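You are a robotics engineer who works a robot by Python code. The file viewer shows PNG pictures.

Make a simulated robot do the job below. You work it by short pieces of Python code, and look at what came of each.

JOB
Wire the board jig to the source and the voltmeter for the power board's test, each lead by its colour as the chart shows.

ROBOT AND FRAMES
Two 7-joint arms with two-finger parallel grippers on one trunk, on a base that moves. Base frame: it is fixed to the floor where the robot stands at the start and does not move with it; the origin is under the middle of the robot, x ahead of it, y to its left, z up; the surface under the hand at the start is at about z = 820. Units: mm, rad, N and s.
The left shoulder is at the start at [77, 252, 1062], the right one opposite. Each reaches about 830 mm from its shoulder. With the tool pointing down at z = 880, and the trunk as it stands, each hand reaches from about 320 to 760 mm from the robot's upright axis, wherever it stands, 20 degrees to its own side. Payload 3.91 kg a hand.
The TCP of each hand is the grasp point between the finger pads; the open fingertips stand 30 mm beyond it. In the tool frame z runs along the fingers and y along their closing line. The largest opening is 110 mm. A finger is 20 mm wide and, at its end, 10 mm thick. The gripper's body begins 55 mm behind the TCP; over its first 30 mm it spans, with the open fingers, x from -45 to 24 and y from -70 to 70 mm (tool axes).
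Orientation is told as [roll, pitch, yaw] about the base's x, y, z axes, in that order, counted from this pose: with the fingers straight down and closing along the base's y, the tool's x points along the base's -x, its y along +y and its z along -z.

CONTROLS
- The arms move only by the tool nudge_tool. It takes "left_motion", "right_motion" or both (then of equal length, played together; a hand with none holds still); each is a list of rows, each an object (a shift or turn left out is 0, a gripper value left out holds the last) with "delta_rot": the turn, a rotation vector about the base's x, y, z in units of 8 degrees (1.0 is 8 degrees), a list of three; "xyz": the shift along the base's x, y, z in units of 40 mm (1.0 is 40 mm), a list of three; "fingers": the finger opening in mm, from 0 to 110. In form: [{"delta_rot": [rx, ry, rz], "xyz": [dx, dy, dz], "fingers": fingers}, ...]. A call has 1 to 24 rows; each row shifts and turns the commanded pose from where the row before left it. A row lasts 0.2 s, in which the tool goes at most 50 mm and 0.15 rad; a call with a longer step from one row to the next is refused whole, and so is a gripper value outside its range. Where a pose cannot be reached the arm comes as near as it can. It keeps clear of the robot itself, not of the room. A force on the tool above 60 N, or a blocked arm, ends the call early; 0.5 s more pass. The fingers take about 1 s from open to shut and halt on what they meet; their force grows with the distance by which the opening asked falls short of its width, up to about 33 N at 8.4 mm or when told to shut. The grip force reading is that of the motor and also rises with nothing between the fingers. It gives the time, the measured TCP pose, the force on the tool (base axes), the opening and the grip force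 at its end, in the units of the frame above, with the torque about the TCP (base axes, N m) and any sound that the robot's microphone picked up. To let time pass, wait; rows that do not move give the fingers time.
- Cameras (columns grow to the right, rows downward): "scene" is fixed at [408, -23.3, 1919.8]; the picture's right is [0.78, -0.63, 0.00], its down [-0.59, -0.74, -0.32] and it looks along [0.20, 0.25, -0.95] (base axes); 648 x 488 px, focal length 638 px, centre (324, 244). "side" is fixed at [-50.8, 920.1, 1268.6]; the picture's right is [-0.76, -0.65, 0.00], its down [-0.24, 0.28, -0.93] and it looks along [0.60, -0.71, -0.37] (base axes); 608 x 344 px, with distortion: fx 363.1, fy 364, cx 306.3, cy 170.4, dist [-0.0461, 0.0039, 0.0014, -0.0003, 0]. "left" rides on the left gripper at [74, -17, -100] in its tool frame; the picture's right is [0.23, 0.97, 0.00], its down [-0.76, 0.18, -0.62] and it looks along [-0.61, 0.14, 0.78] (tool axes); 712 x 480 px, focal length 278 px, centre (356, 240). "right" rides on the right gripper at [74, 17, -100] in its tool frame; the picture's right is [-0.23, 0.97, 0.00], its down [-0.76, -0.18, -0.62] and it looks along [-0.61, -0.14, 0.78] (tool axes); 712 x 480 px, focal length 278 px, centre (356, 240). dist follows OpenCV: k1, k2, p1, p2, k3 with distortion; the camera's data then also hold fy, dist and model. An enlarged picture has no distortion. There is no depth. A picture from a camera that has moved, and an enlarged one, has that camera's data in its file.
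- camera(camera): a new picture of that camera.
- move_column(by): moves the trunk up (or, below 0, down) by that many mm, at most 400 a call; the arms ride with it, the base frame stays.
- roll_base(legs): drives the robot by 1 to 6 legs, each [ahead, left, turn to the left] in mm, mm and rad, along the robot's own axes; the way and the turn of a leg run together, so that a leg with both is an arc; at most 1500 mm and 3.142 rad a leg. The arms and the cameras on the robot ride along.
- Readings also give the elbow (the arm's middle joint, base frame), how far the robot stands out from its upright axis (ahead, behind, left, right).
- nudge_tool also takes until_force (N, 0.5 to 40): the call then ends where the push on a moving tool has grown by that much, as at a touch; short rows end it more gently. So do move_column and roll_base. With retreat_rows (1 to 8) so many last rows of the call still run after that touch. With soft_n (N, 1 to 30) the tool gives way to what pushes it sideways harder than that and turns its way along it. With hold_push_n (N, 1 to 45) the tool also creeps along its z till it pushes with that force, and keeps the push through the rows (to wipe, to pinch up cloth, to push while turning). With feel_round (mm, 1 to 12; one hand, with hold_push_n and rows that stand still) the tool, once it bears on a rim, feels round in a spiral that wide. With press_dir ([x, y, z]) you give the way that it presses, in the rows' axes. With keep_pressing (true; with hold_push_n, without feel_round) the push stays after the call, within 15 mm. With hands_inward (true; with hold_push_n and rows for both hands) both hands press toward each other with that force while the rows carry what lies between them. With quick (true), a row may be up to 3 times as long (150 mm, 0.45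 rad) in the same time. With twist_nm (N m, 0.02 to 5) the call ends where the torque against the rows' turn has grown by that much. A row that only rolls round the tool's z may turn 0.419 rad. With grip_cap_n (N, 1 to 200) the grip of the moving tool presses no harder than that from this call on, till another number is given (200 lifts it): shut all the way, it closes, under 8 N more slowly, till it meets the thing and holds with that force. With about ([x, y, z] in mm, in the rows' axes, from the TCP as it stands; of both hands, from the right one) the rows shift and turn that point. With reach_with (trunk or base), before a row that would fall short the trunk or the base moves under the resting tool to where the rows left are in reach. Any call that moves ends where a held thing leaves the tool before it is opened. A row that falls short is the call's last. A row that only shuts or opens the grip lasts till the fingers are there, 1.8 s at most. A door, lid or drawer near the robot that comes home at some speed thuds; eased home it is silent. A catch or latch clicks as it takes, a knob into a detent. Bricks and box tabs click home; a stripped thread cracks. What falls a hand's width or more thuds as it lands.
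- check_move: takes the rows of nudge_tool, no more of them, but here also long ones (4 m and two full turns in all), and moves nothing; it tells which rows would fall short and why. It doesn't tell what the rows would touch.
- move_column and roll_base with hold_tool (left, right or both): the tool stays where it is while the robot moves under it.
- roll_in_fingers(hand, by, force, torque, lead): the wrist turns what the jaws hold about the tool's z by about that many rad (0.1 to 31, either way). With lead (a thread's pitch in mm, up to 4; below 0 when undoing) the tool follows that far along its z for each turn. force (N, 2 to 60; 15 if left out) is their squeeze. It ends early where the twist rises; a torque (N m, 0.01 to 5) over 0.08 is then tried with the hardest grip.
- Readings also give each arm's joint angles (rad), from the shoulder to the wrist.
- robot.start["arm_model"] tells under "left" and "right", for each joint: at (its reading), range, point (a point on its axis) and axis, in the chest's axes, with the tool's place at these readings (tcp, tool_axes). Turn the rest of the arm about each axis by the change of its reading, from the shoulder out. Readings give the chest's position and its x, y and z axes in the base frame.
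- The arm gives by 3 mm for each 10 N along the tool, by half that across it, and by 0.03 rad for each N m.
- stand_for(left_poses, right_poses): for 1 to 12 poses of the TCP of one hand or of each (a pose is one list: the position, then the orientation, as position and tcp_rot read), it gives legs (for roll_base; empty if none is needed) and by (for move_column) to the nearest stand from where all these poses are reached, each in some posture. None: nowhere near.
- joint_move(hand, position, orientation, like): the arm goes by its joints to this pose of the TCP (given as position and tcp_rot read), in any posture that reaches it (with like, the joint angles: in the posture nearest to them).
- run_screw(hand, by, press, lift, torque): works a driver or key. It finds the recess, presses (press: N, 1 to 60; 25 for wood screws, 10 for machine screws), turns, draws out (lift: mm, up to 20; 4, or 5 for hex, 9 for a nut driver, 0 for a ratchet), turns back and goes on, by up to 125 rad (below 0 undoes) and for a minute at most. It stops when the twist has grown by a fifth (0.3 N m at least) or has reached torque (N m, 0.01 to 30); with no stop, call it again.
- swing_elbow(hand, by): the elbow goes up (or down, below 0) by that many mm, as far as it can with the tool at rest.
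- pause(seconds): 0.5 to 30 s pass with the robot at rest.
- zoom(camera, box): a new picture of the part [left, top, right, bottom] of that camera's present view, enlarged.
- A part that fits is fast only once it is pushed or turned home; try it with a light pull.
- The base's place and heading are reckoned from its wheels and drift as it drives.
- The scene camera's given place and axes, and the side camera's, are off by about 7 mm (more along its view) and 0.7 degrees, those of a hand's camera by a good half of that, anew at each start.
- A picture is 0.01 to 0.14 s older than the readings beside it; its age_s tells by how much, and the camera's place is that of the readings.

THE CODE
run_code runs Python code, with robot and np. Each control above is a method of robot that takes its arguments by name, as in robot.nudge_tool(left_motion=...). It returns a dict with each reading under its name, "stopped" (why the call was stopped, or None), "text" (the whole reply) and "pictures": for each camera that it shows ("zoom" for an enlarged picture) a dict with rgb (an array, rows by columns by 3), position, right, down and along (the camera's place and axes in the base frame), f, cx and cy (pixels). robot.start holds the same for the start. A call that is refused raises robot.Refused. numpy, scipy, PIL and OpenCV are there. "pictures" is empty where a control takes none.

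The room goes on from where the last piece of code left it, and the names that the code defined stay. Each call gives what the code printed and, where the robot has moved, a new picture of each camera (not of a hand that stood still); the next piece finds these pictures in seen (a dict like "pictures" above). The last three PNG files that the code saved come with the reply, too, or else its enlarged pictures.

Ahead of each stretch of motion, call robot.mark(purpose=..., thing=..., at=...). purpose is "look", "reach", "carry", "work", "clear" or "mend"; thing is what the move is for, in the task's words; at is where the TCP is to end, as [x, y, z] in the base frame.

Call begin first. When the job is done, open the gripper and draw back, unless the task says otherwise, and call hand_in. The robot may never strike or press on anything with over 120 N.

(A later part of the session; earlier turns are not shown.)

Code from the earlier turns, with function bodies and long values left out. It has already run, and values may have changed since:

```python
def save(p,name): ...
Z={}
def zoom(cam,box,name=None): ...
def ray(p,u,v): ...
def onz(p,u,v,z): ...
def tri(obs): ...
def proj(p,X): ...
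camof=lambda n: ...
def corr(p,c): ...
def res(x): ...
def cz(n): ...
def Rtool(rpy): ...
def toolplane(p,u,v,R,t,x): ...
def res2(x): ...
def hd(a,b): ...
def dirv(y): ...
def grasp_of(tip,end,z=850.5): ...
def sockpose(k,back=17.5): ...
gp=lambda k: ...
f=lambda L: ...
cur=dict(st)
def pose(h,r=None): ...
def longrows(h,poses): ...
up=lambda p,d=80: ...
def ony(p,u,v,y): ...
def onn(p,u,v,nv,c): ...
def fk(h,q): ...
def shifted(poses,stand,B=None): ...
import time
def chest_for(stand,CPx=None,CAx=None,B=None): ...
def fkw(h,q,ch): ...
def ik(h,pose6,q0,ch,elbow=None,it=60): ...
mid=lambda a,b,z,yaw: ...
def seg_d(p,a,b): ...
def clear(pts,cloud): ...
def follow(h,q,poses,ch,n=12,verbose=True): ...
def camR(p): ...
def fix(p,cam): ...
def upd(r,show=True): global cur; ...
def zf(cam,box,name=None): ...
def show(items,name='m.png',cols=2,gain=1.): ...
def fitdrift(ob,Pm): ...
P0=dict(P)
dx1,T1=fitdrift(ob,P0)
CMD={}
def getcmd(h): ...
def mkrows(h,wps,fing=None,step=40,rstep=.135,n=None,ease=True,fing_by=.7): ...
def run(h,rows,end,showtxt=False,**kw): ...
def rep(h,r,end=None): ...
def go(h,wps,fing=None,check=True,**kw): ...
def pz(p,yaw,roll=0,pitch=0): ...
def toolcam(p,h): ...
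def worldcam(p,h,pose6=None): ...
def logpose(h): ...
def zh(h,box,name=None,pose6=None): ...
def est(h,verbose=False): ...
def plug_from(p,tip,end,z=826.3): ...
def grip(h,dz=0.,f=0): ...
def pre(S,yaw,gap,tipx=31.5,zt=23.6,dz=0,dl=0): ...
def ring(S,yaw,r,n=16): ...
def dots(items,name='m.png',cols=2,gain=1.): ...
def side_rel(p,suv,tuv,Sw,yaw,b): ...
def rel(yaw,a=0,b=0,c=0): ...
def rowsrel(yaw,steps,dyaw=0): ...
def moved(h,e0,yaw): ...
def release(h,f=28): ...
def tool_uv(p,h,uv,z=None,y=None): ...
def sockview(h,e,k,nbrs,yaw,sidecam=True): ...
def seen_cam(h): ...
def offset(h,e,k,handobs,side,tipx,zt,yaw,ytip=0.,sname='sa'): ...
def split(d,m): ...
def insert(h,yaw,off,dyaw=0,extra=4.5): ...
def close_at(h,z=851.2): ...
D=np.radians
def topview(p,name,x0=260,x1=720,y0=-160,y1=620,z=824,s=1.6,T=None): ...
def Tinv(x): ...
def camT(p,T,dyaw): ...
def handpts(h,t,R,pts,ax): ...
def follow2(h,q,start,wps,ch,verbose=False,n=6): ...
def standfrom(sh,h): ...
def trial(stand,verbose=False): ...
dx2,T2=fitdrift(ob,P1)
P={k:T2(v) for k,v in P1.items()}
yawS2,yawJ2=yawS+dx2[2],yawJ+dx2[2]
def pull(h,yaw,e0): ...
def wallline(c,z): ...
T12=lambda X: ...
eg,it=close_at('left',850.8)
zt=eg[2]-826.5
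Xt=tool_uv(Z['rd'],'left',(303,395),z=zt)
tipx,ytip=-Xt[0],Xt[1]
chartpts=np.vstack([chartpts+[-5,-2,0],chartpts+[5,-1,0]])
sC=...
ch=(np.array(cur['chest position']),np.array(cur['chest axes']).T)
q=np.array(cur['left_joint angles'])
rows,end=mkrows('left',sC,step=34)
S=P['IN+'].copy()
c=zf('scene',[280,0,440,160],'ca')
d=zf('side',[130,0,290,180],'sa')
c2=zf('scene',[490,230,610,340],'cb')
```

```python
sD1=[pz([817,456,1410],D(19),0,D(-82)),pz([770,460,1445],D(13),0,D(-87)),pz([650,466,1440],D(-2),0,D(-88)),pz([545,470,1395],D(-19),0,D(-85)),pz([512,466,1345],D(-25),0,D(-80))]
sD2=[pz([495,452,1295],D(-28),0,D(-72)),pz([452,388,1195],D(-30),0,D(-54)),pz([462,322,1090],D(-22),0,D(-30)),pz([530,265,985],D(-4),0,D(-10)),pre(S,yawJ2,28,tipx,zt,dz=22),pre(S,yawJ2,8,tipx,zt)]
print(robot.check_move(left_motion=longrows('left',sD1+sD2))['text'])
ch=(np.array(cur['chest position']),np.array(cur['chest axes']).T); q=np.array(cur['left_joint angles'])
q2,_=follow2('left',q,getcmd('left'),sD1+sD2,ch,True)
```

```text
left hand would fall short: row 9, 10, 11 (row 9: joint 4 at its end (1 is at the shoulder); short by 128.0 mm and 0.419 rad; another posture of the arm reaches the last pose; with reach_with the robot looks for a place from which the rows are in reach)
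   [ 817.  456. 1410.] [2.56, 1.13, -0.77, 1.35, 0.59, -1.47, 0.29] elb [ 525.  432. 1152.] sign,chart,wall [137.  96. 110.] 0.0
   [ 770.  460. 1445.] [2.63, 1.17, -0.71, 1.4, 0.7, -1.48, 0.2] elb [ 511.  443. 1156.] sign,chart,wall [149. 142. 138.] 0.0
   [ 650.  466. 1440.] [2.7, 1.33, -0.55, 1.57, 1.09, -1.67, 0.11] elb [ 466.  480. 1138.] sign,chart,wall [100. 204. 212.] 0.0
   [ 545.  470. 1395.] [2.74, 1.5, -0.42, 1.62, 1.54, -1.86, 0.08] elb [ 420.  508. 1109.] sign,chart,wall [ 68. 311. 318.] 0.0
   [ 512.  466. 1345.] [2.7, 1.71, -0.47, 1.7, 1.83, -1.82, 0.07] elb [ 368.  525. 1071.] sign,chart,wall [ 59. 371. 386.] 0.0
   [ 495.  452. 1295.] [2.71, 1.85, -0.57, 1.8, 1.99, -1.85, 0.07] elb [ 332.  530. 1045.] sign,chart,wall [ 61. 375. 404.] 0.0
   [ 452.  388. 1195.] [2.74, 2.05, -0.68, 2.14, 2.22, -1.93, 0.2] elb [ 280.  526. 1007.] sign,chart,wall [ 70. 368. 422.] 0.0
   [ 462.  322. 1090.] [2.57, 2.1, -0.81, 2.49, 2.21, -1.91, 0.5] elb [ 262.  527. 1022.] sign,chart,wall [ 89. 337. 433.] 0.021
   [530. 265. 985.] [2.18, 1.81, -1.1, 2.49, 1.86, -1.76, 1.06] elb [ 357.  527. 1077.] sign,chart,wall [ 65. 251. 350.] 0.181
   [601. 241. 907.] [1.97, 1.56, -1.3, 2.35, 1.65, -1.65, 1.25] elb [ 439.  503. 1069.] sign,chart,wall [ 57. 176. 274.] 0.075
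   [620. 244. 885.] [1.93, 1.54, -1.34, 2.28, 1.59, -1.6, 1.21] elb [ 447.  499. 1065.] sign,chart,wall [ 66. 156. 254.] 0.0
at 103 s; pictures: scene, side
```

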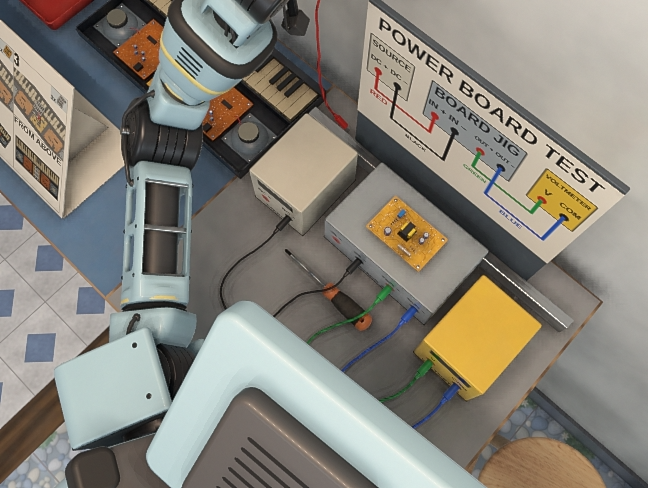

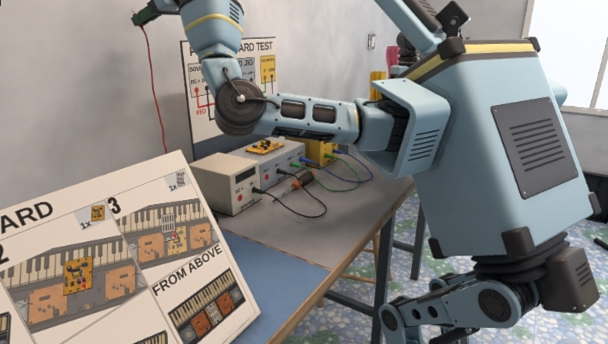

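```python
sD2=[pz([497,452,1295],D(-28),0,D(-72)),pz([468,395,1195],D(-30),0,D(-54)),pz([502,340,1085],D(-22),0,D(-26)),pz([565,283,980],D(-4),0,D(-6)),pre(S,yawJ2,26,tipx,zt,dz=22),pre(S,yawJ2,8,tipx,zt)]
t=robot.check_move(left_motion=longrows('left',sD1+sD2))['text']; print(t)
if 'every row' in t:
    r=go('left',sD1,step=25,rstep=.12)
    c=zf('scene',[100,90,320,310],'ca'); d=zf('side',[170,60,350,270],'sa')
    show([(c,[]),(d,[])],gain=1.1)
```

```text
every row is in reach
left t 106.8 pos [ 513.4  466.6 1341.7] rot [ -0.5 -79.9 -24.8] F [0.1, 0.8, 0.6] gap 11.7 33.0 elb [ 350.  527. 1068.] stop None
    err [ 1.4  0.6 -3.3] [-0.5  0.1  0.2] q [2.61, 1.77, -0.44, 1.71, 1.87, -1.76, 0.05]
    ["left joints allow a turn about the tool's z of: [2.967, -3.491]"]
at 107 s; pictures: scene, left, side, m.png
```

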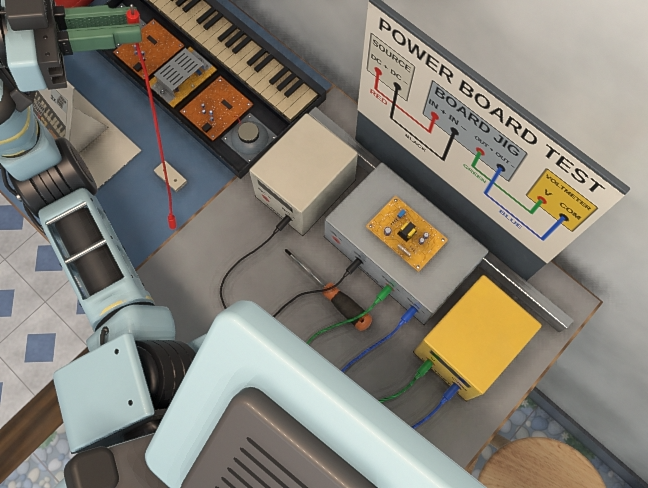

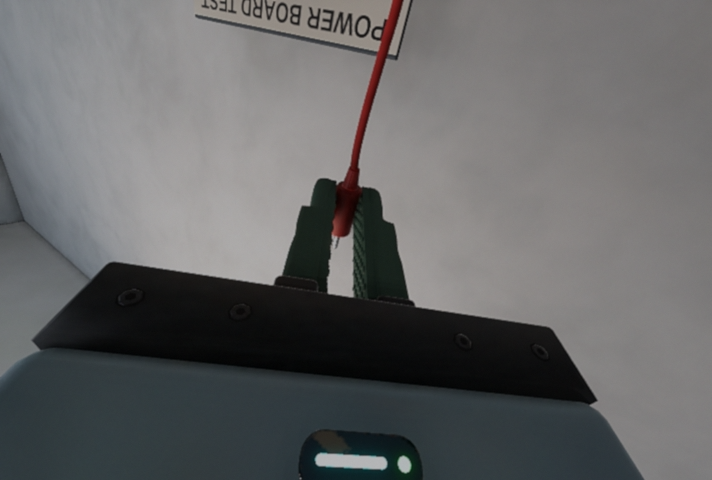

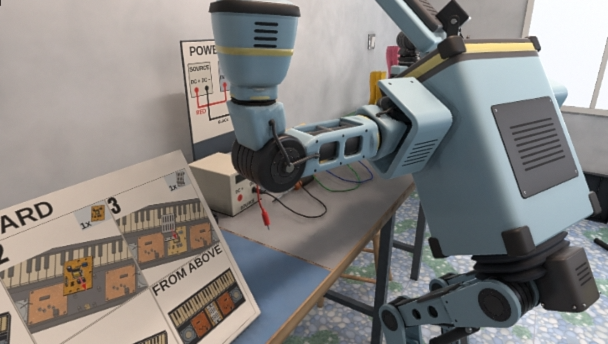

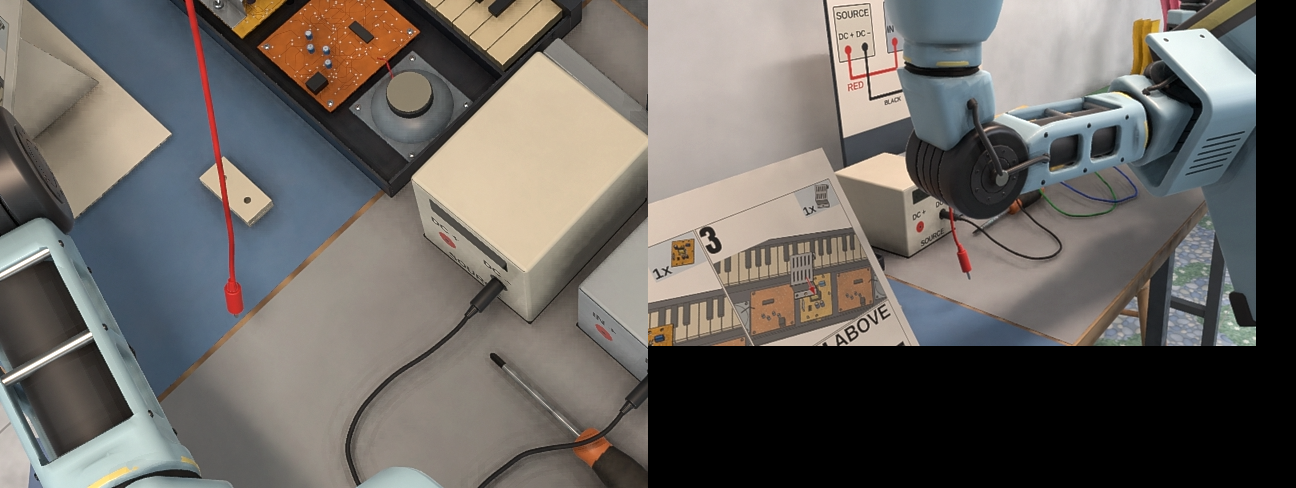

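```python
def redblob(p,box):
    im=p['rgb'].astype(int); m=(im[...,0]>130)&(im[...,0]>2.2*im[...,1])&(im[...,0]>2.2*im[...,2])
    x0,y0,x1,y1=box; mm=np.zeros_like(m); mm[y0:y1,x0:x1]=m[y0:y1,x0:x1]
    v,u=np.nonzero(mm); k=v>=v.max()-3; return u[k].mean(),v[k].mean()
for i in range(6):
    r1=robot.camera(camera='scene'); r2=robot.camera(camera='side'); p1=r1['pictures']['scene']; p2=r2['pictures']['side']
    u1=redblob(p1,(130,150,250,260)); u2=redblob(p2,(225,203,290,250))
    X,rs=tri([(fix(p1,'scene'),*u1),(fix(p2,'side'),*u2)]); print(r1.get('t'),T12(X),rs)
    time.sleep(.15)
```

```text
None [506.8 457.7 869.6] [0.7, 0.7]
None [509.2 458.2 869. ] [0.5, 0.5]
None [511.7 458.1 870.8] [0.8, 0.8]
None [513.7 458.2 870.4] [1.3, 1.3]
None [514.8 459.1 869.6] [0.8, 0.8]
None [516.4 458.8 871.7] [0.7, 0.7]
at 111 s; pictures: none, as the robot has not moved
```

```python
r=go('left',sD2,step=28,rstep=.125)
if r:
    e=est('left',True); sockview('left',e,'IN+',['IN-'],yawJ2)
    c=zf('scene',[100,150,320,340],'ca'); topview(c,'t1.png',x0=330,x1=700,y0=150,y1=600,s=2,T=lambda X:Tinv(dx1)(Tinv(dx2)(X)),z=825)
```

```text
left t 115.4 pos [620.2 243.2 882.8] rot [0.1 0.2 7.8] F [0.3, 0.1, 0.3] gap 11.7 32.9 elb [ 449.  499. 1059.] stop None
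    err [-0.2 -0.7 -2.1] [0.1 0.2 0. ] q [1.64, 1.53, -1.04, 2.29, 1.58, -1.61, 1.22]
    ["left joints allow a turn about the tool's z of: [4.189, -1.745]"]
read [620.2 243.2 882.8] fk [619.1 241.5 882. ] viacam [619.6 241.  883.2]
at 115 s; pictures: scene, left, side, m.png, t1.png
```

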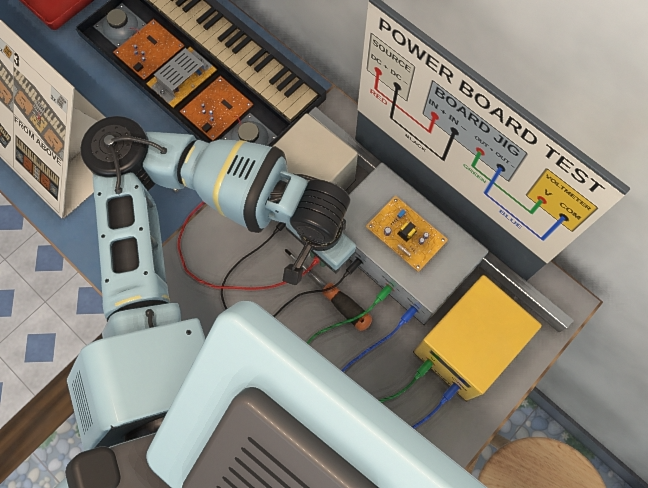

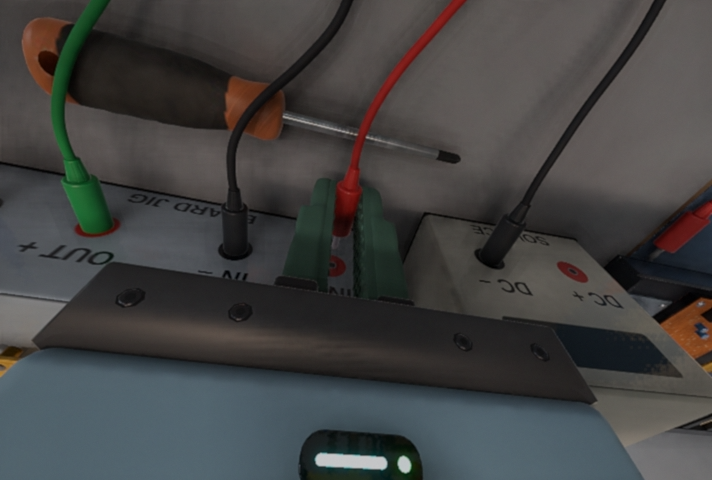

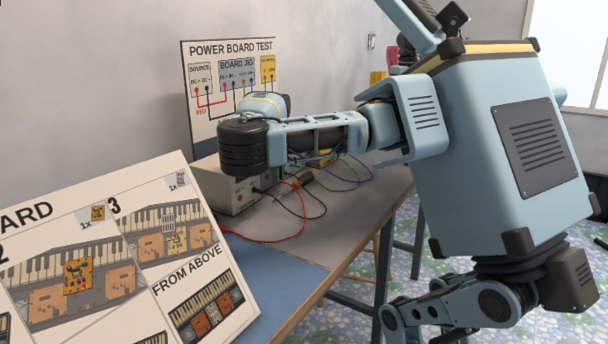

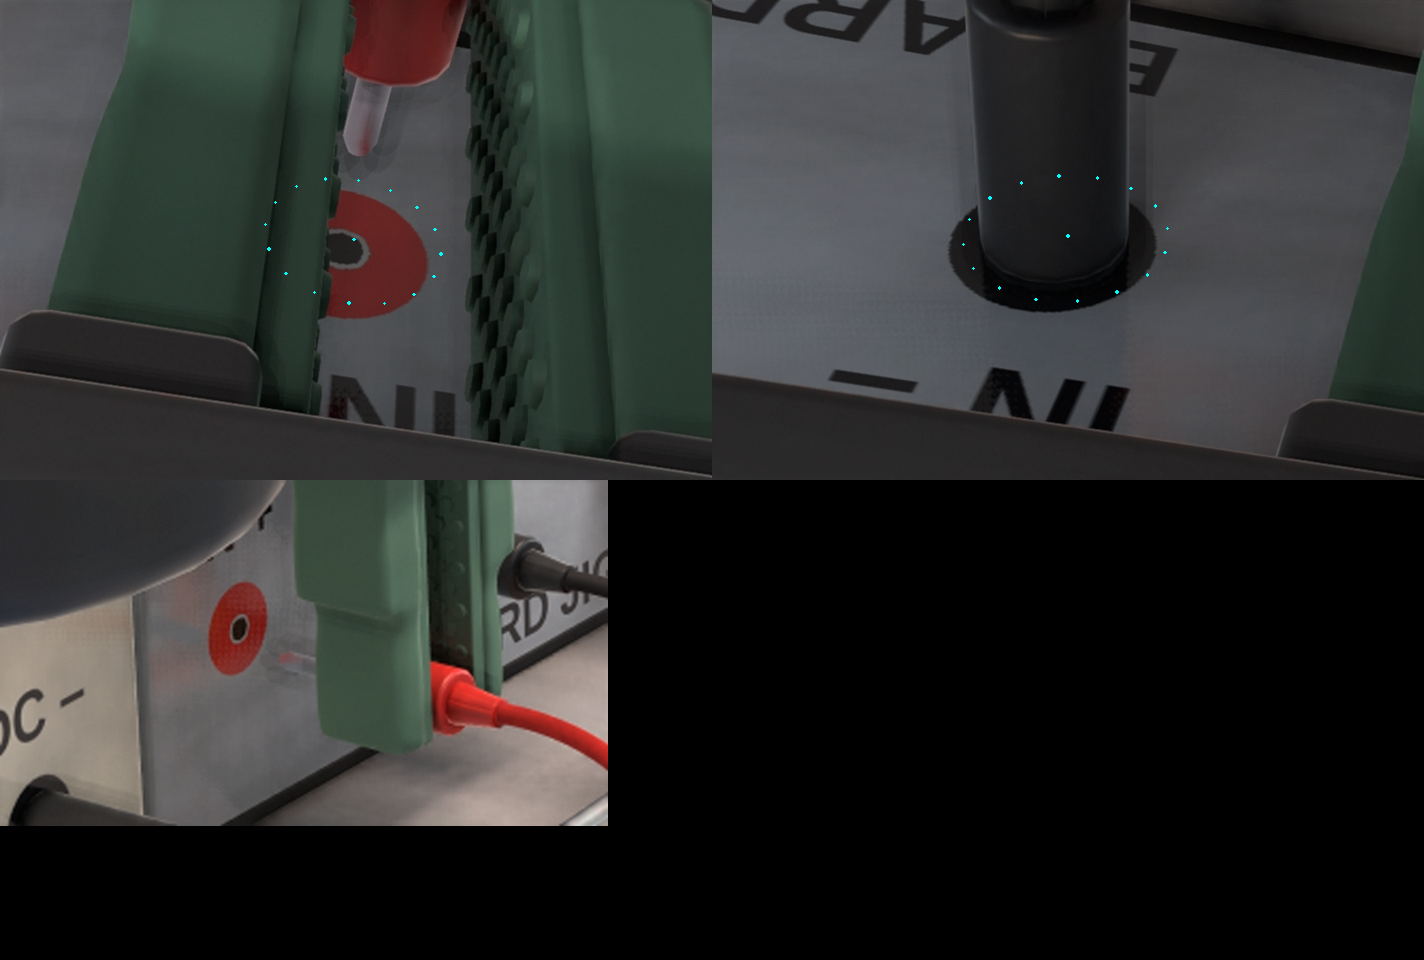

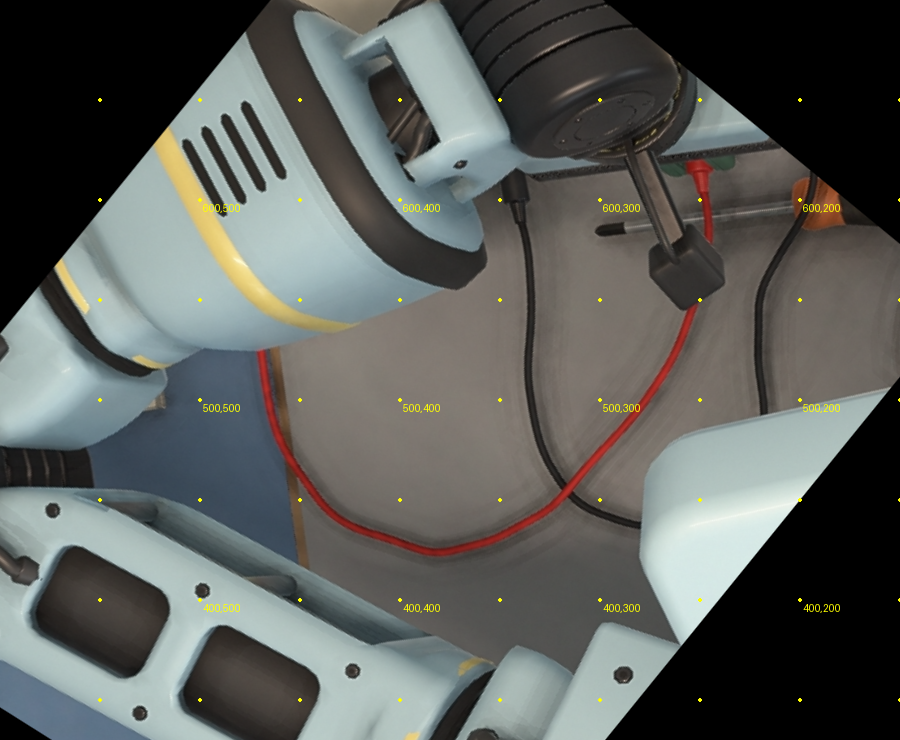

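```python
Xt=tool_uv(Z['nIN+'],'left',(359,157),z=zt); print(Xt); tipx,ytip=-Xt[0],Xt[1]
off=offset('left',e,'IN+',[('IN+',(342,248)),('IN-',(340,246))],((239,148),(279,176)),tipx,zt,yawJ2,ytip)
rear=side_rel(Z['sa'],(239,148),(500,234),P0['IN+'],yawJ2,off[1]); print(rear)
if abs(off[1])<3.5 and abs(off[2])<4.5:
    robot.mark(purpose='work',thing='red lead',at=[float(v) for v in pre(S,yawJ2,-13,tipx,zt)[:3]])
    ok,e0=insert('left',yawJ2,off,0,extra=4.4)
    if ok: e=pull('left',yawJ2,e0)
    e=est('left'); sockview('left',e,'IN+',[],yawJ2)
```

```text
[-30.9   0.5  24.1]
tip rel socket (along,left,up) [-9.2 -0.3 -3.8] res [ 0.1  0.7 -0.2 -0.6  0.1 -0.2  0.  -0.4  0.7]
[-60.6  -0.3  -4.2]
left t 117.0 pos [636.7 244.6 886.9] rot [0.1 0.5 7.8] F [-2.4, -0.7, -0.2] gap 11.7 33.4 elb [ 458.  492. 1056.] stop None
    ["left joints allow a turn about the tool's z of: [4.189, -1.745]"]
moved along/left/up [16.7  0.8  4.3] torque [-0.03, 0.08, 0.04]
depth 7.6
left t 118.3 pos [642.5 245.6 886.8] rot [0.1 0.7 7.6] F [-10.7, -2.0, -0.4] gap 11.7 32.8 elb [ 463.  492. 1053.] stop None
    ["left joints allow a turn about the tool's z of: [4.014, -1.745]", 'heard: snap']
moved along/left/up [23.3  0.9  3.7] torque [0.0, 0.18, 0.0]
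depth 14.1
left t 119.1 pos [642.2 245.5 886.5] rot [-0.1  0.   8. ] F [2.3, -0.2, -1.1] gap 11.7 33.0 elb [ 459.  493. 1056.] stop None
    ["left joints allow a turn about the tool's z of: [4.189, -1.745]"]
moved along/left/up [23.4  0.9  4.2] torque [-0.02, -0.02, -0.06]
pull N 2.3
at 119 s; pictures: scene, left, side, m.png
```

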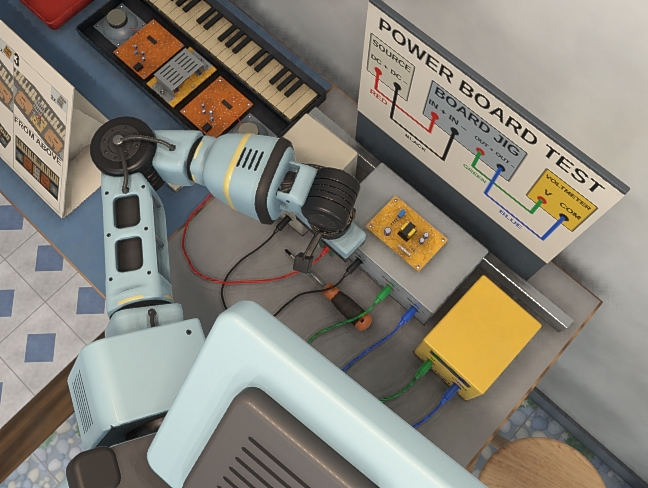

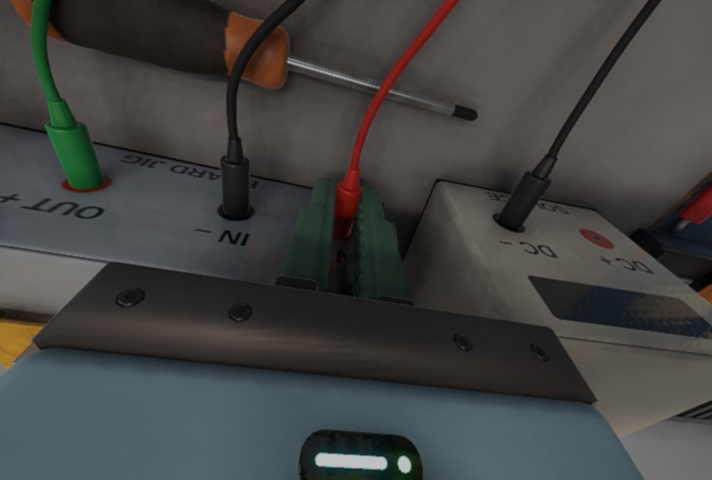

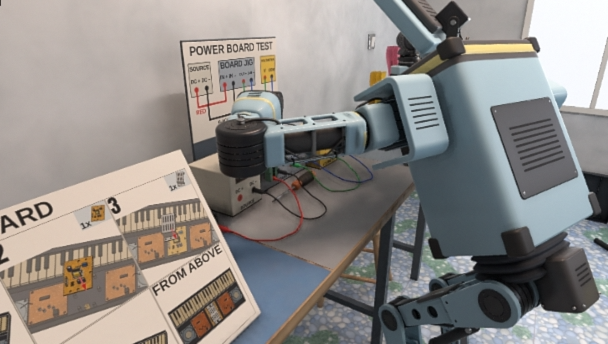

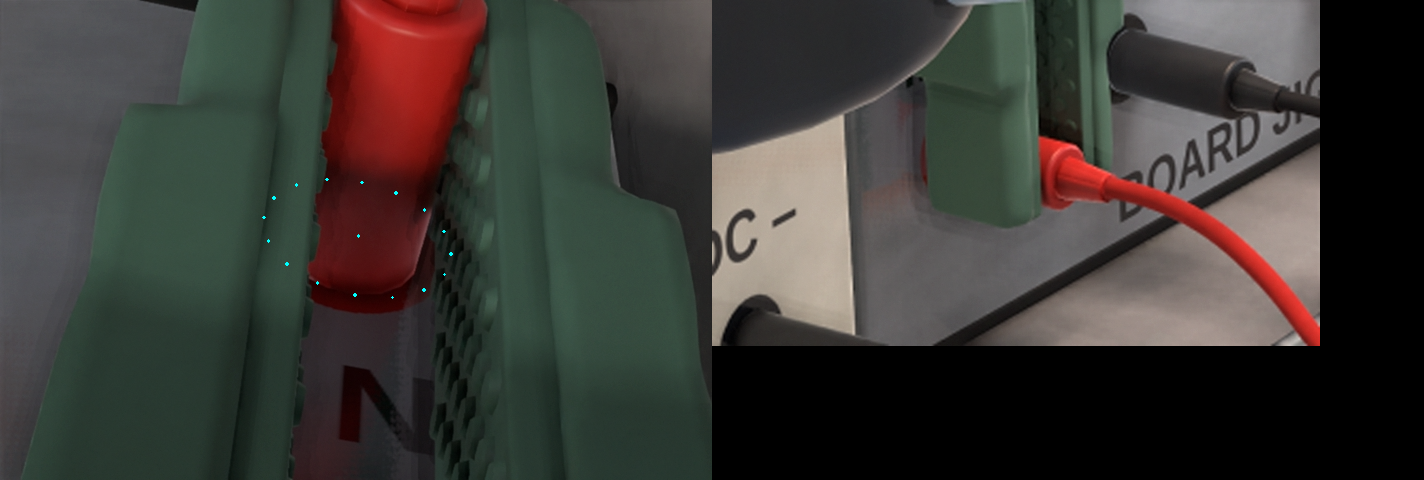

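```python
r=run('left',rowsrel(yawJ2,[(-1,0,0)])+[{},{}],None); e=moved('left',e0,yawJ2)
a=zh('left',[612,170,712,270],'la',e); d=zf('side',[205,210,255,250],'sa'); c=zf('scene',[180,170,240,230],'ca')
show([(a,[]),(d,[]),(c,[])],gain=1.6)
```

```text
left t 119.8 pos [642.1 245.5 886.5] rot [ 0.  -0.2  7.9] F [6.6, 0.0, -3.3] gap 11.7 33.2 elb [ 459.  494. 1054.] stop None
    ["left joints allow a turn about the tool's z of: [4.189, -1.745]"]
moved along/left/up [23.3  0.8  4.2] torque [-0.01, -0.1, -0.03]
at 120 s; pictures: scene, side, m.png
```

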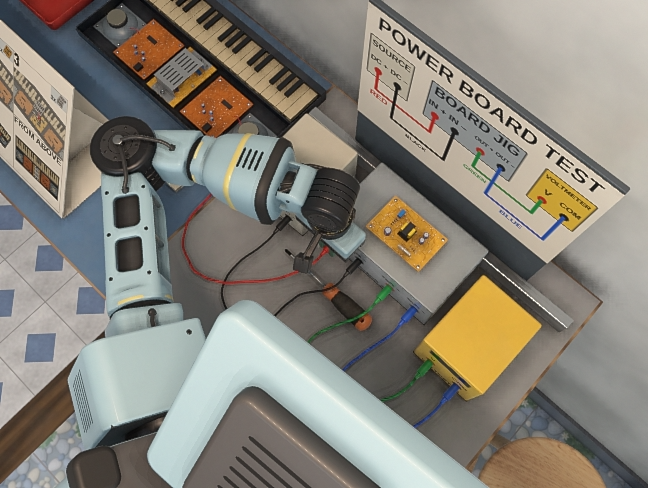

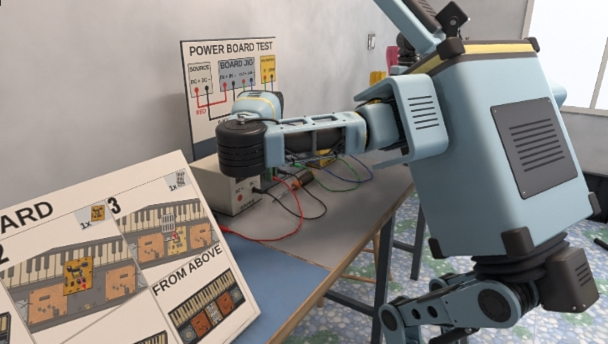

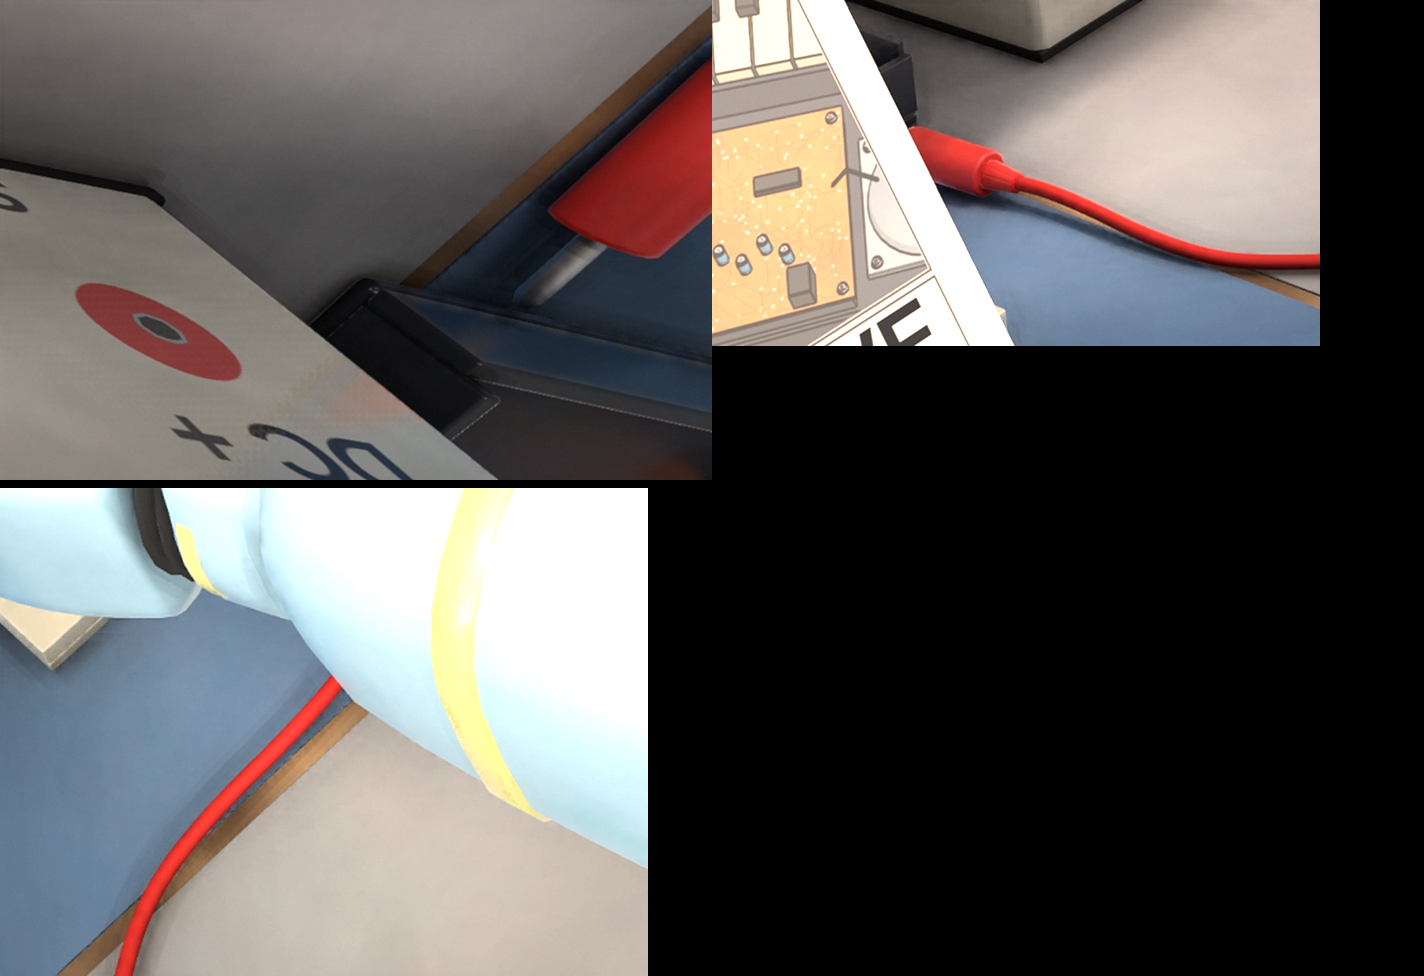

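```python
tipw=onz(Z['la'],533,300,826.3); endw=T12(onz(Z['sa'],308,184,827)); print(tipw,endw,np.linalg.norm(tipw-endw),np.degrees(hd(tipw,endw)), 'srcBL',P['srcBL'],'kbd corner',onz(Z['la'],372,280,820))
y=hd(tipw,endw); g=endw+dirv(y)*20.5
robot.mark(purpose='clear',thing='red lead',at=[632,244,925])
e=release('left',28); CMD['left']=e-np.r_[dirv(yawJ2)*2.5,0,0,0]
robot.mark(purpose='reach',thing='red lead',at=[float(g[0]),float(g[1]),851])
r=go('left',[pz([628,245,924],yawJ2),pz([570,330,932],yawJ2),pz([g[0]-2,g[1]-25,915],y),pz([g[0],g[1],882],y)],fing=30)
if r:
    e=est('left',True); a=zh('left',[262,110,442,231],'la',e); d=zf('side',[262,165,312,195],'sa')
    show([(a,[g,tipw]),(d,[])],gain=1.5)
```

```text
[598.9 484.3 826.3] [546.5 476.  827. ] 53.07244596345436 8.978926999902592 srcBL [605.8 421.2 820.4] kbd corner [606.6 467.  820. ]
left t 120.8 pos [642.1 246.2 885.6] rot [ 0.  -0.2  7.9] F [-0.4, -0.4, -0.1] gap 27.2 0.0 elb [ 459.  494. 1054.] stop None
    ["left joints allow a turn about the tool's z of: [4.014, -1.745]"]
left t 123.5 pos [565.  482.3 883.7] rot [-0.3  0.1  8.6] F [0.3, -0.3, 0.2] gap 29.7 0.1 elb [ 265.  525. 1128.] stop None
    err [-1.7  3.1  1.7] [-0.3  0.1 -0.4] q [1.75, 2.14, -1.37, 2.04, 1.71, -1.38, 0.38]
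    ["left joints allow a turn about the tool's z of: [3.316, -2.618]"]
read [565.  482.3 883.7] fk [564.8 483.1 883.4] viacam [564.1 481.9 884. ]
at 124 s; pictures: scene, left, side, m.png
```

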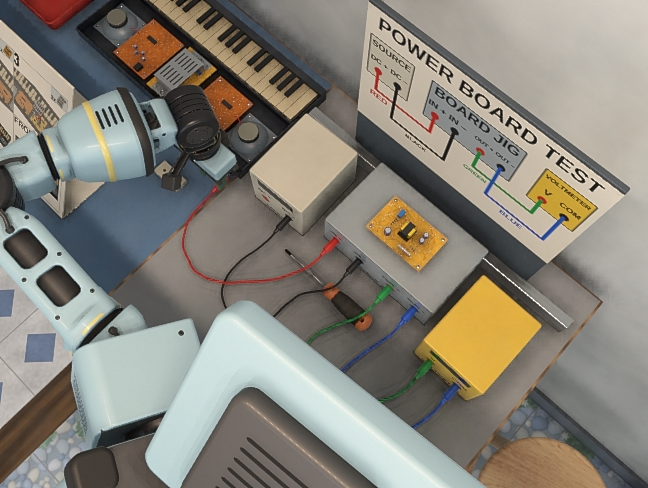

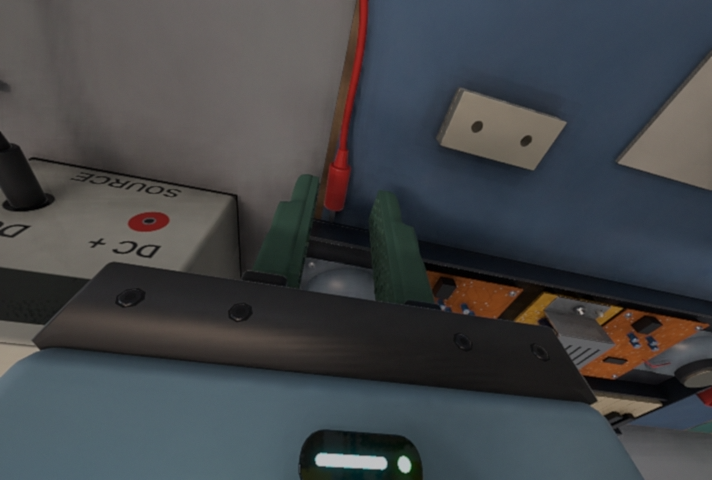

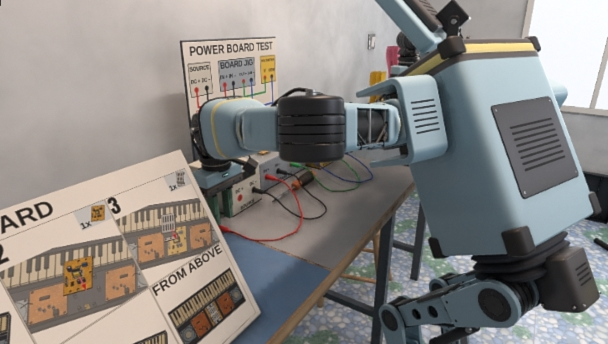

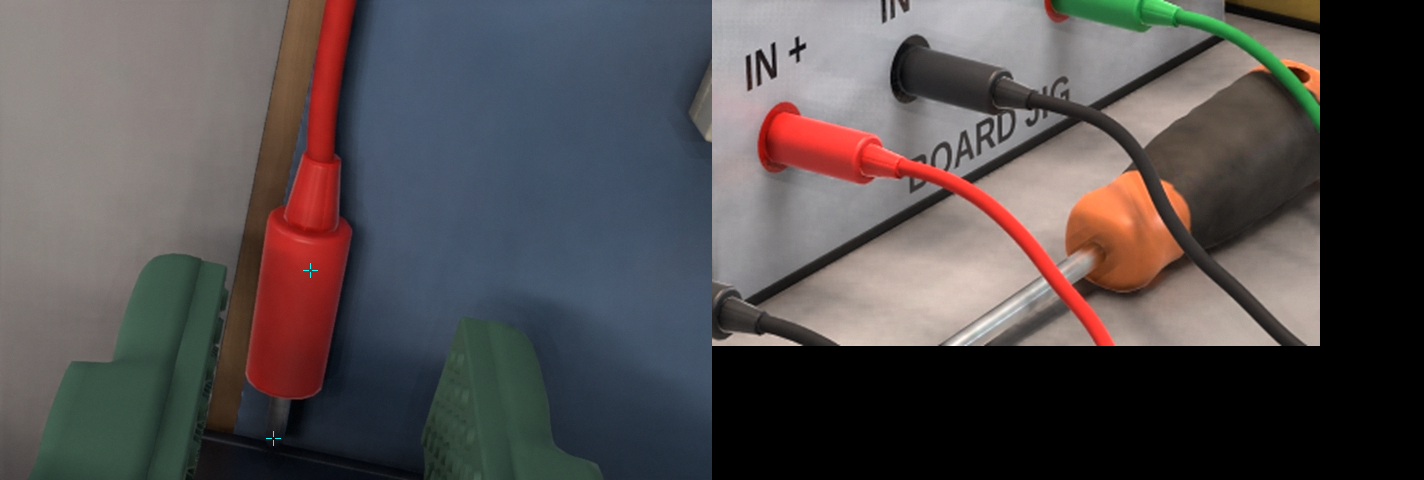

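```python
g,y=plug_from(Z['la'],(274,449),(322,159),826.3)
print('DC+ seen',onn(worldcam(seen_cam('left'),'left',e),149,221,dirv(yawS2),P['DC+']@dirv(yawS2)),P['DC+'])
CMD['left']=e
r=go('left',[pz([g[0],g[1],866],y),pz([g[0],g[1],851.8],y)],step=12)
if r:
    eg,it=close_at('left',850.6); show([it],gain=1.6)
```

```text
tip [601.  485.1 826.3] end [550.1 474.8 826.3] len 52.0 yaw 11.4 grasp [570.2 478.9 826.3]
DC+ seen [611.2 390.  862. ] [611.3 389.5 860.2]
left t 124.5 pos [571.8 476.7 850.4] rot [ 0.2  0.2 11.7] F [0.0, 0.5, 1.0] gap 29.7 0.1 elb [ 281.  526. 1126.] stop None
    err [ 1.6 -2.2 -1.4] [0.2 0.2 0.3] q [1.71, 2.09, -1.44, 2.03, 1.65, -1.28, 0.48]
    ["left joints allow a turn about the tool's z of: [3.491, -2.443]"]
left t 125.3 pos [571.7 476.2 850.5] rot [ 0.2  0.1 11.7] F [-0.1, -1.2, 2.7] gap 11.4 33.2 elb [ 281.  526. 1126.] stop None
    ["left joints allow a turn about the tool's z of: [3.491, -2.443]"]
read [571.7 476.2 850.5] fk [572.4 476.4 850.7] viacam [572.  476.6 849.9]
at 125 s; pictures: scene, left, side, m.png
```

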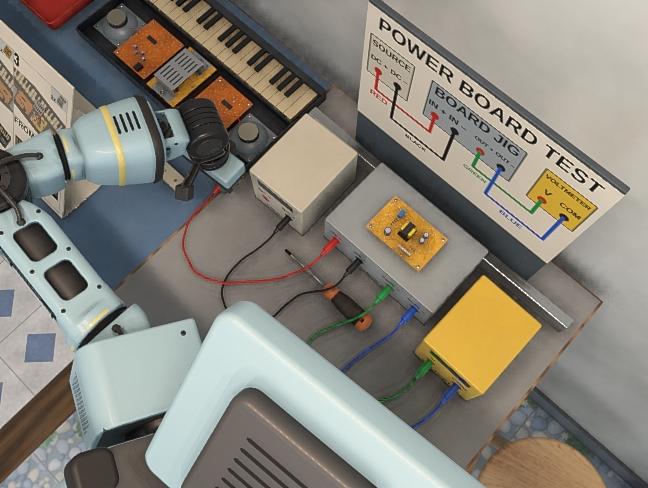

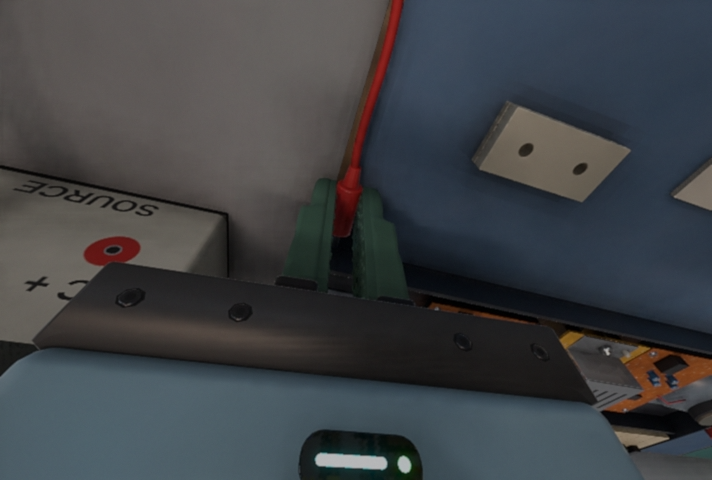

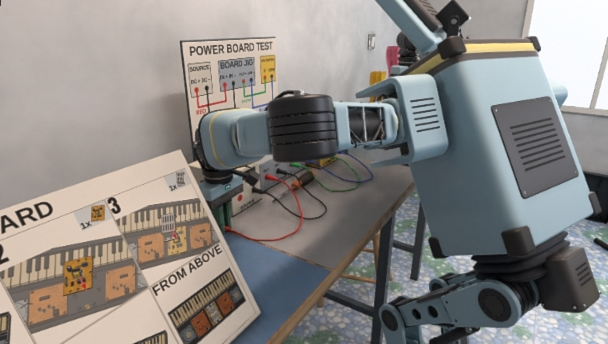

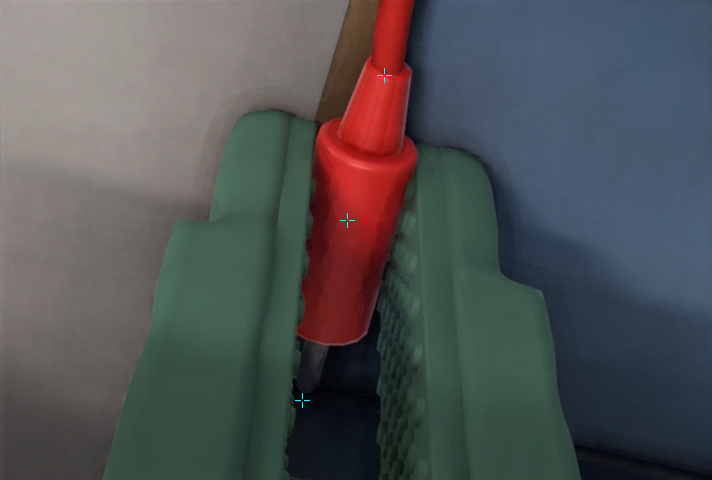

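```python
zt=eg[2]-826.5; Xt=tool_uv(Z['rd'],'left',(306,392),z=zt); tipx,ytip=-Xt[0],Xt[1]; print(Xt)
S=P['DC+']+[0.5,-0.6,0]; S[2]=861.3
robot.mark(purpose='carry',thing='red lead',at=[float(v) for v in pre(S,yawS2,-13,tipx,zt)[:3]])
CMD['left']=eg
r=go('left',[pz([561,474,864],D(11.5)),pz([550,455,893],D(11)),pre(S,yawS2,24,tipx,zt,dz=7,dl=12),pre(S,yawS2,8,tipx,zt)],step=26)
if r:
    e=est('left',True); sockview('left',e,'DC+',['DC-'],yawS2)
```

```text
[-30.2   0.3  23.9]
left t 127.1 pos [576.5 381.6 886.9] rot [0.3 0.1 9.6] F [-0.1, 0.6, -1.1] gap 11.3 32.9 elb [ 311.  532. 1122.] stop None
    err [ 2.4 -0.6  1.7] [ 0.3  0.1 -0.3] q [1.7, 2.0, -1.24, 2.26, 1.66, -1.42, 0.77]
    ["left joints allow a turn about the tool's z of: [3.665, -2.269]"]
read [576.5 381.6 886.9] fk [576.4 381.5 885.8] viacam [574.1 382.8 885.8]
at 127 s; pictures: scene, left, side, m.png
```

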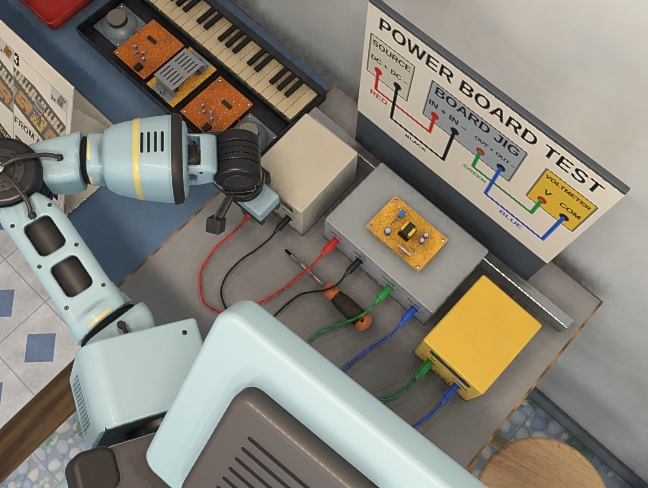

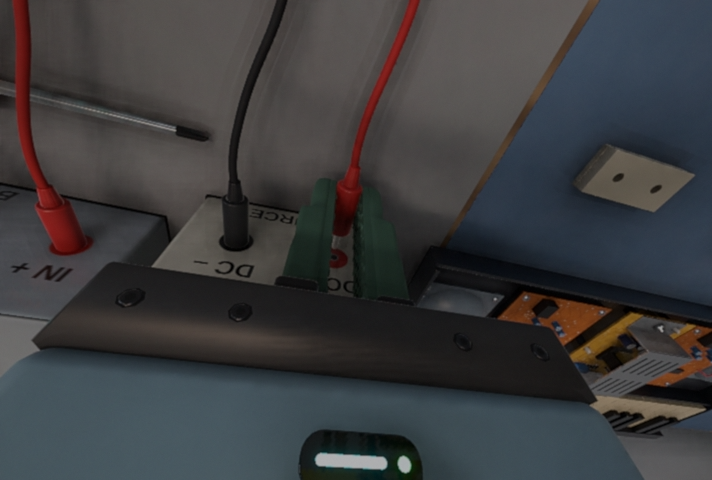

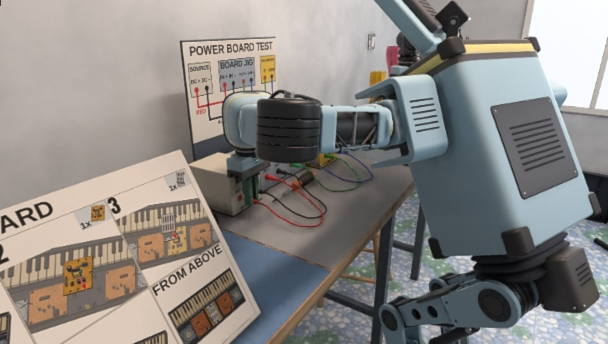

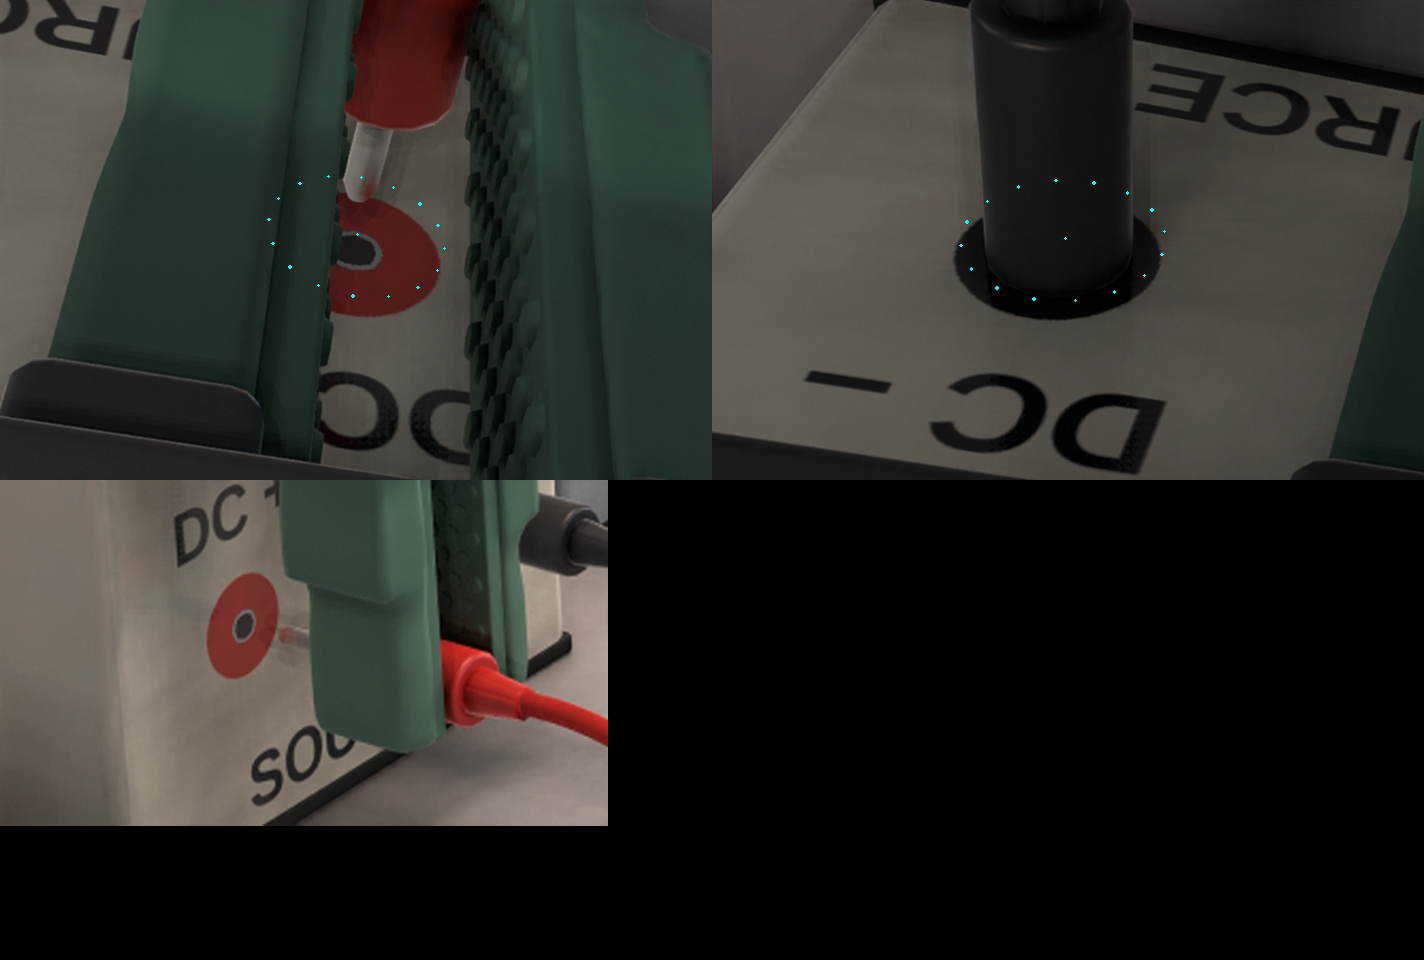

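```python
Xt=tool_uv(Z['nDC+'],'left',(358,203),z=zt); print(Xt); tipx,ytip=-Xt[0],Xt[1]
off=offset('left',e,'DC+',[('DC+',(354,250)),('DC-',(346,255))],((244,146),(277,152)),tipx,zt,yawS2,ytip)
rear=side_rel(Z['sa'],(244,146),(528,223),P0['DC+'],yawS2,off[1]); print(rear)
def pull(h,yaw,e0):
    F=np.array(cur[h+'_force'])@dirv(yaw); d=(4.8-F)/2.35
    r=run(h,rowsrel(yaw,[(-d*.6,0,0),(-d*.4,0,0)])+[{},{}],None); e=moved(h,e0,yaw); print('pull N',(np.array(cur[h+'_force'])@dirv(yaw)).round(1)); return e
if abs(off[1])<3.5 and abs(off[2])<4.5:
    robot.mark(purpose='work',thing='red lead',at=[float(v) for v in pre(S,yawS2,-13,tipx,zt)[:3]])
    ok,e0=insert('left',yawS2,off,0.3,extra=4.4)
    if ok: e=pull('left',yawS2,e0)
    e=est('left'); sockview('left',e,'DC+',[],yawS2)
```

```text
[-30.5   0.3  23.9]
tip rel socket (along,left,up) [-6.2 -0.8  0.1] res [ 0.1 -0.  -0.1  0.2 -0.2 -0.2  0.1 -0.   0.7]
[-58.4  -0.8  -0.4]
left t 128.6 pos [590.1 384.7 885.7] rot [ 0.2  0.1 10.3] F [-2.4, -0.8, 1.1] gap 11.3 32.8 elb [ 320.  529. 1119.] stop None
    ["left joints allow a turn about the tool's z of: [3.665, -2.269]"]
moved along/left/up [14.2  0.8 -1. ] torque [-0.02, -0.02, -0.01]
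depth 7.9
left t 129.9 pos [597.1 387.  886. ] rot [ 0.1  0.6 10. ] F [-10.8, -5.1, 2.1] gap 11.3 33.5 elb [ 330.  528. 1115.] stop None
    ["left joints allow a turn about the tool's z of: [3.665, -2.269]", 'heard: snap']
moved along/left/up [21.   1.1  0.2] torque [-0.12, 0.11, -0.11]
depth 14.7
left t 130.7 pos [596.7 386.8 885.7] rot [ 0.2 -0.2 10.1] F [4.4, 0.1, 1.2] gap 11.3 33.5 elb [ 322.  527. 1118.] stop None
    ["left joints allow a turn about the tool's z of: [3.665, -2.269]"]
moved along/left/up [20.9  0.7 -0.8] torque [-0.04, -0.05, -0.06]
pull N 4.4
at 131 s; pictures: scene, left, side, m.png
```

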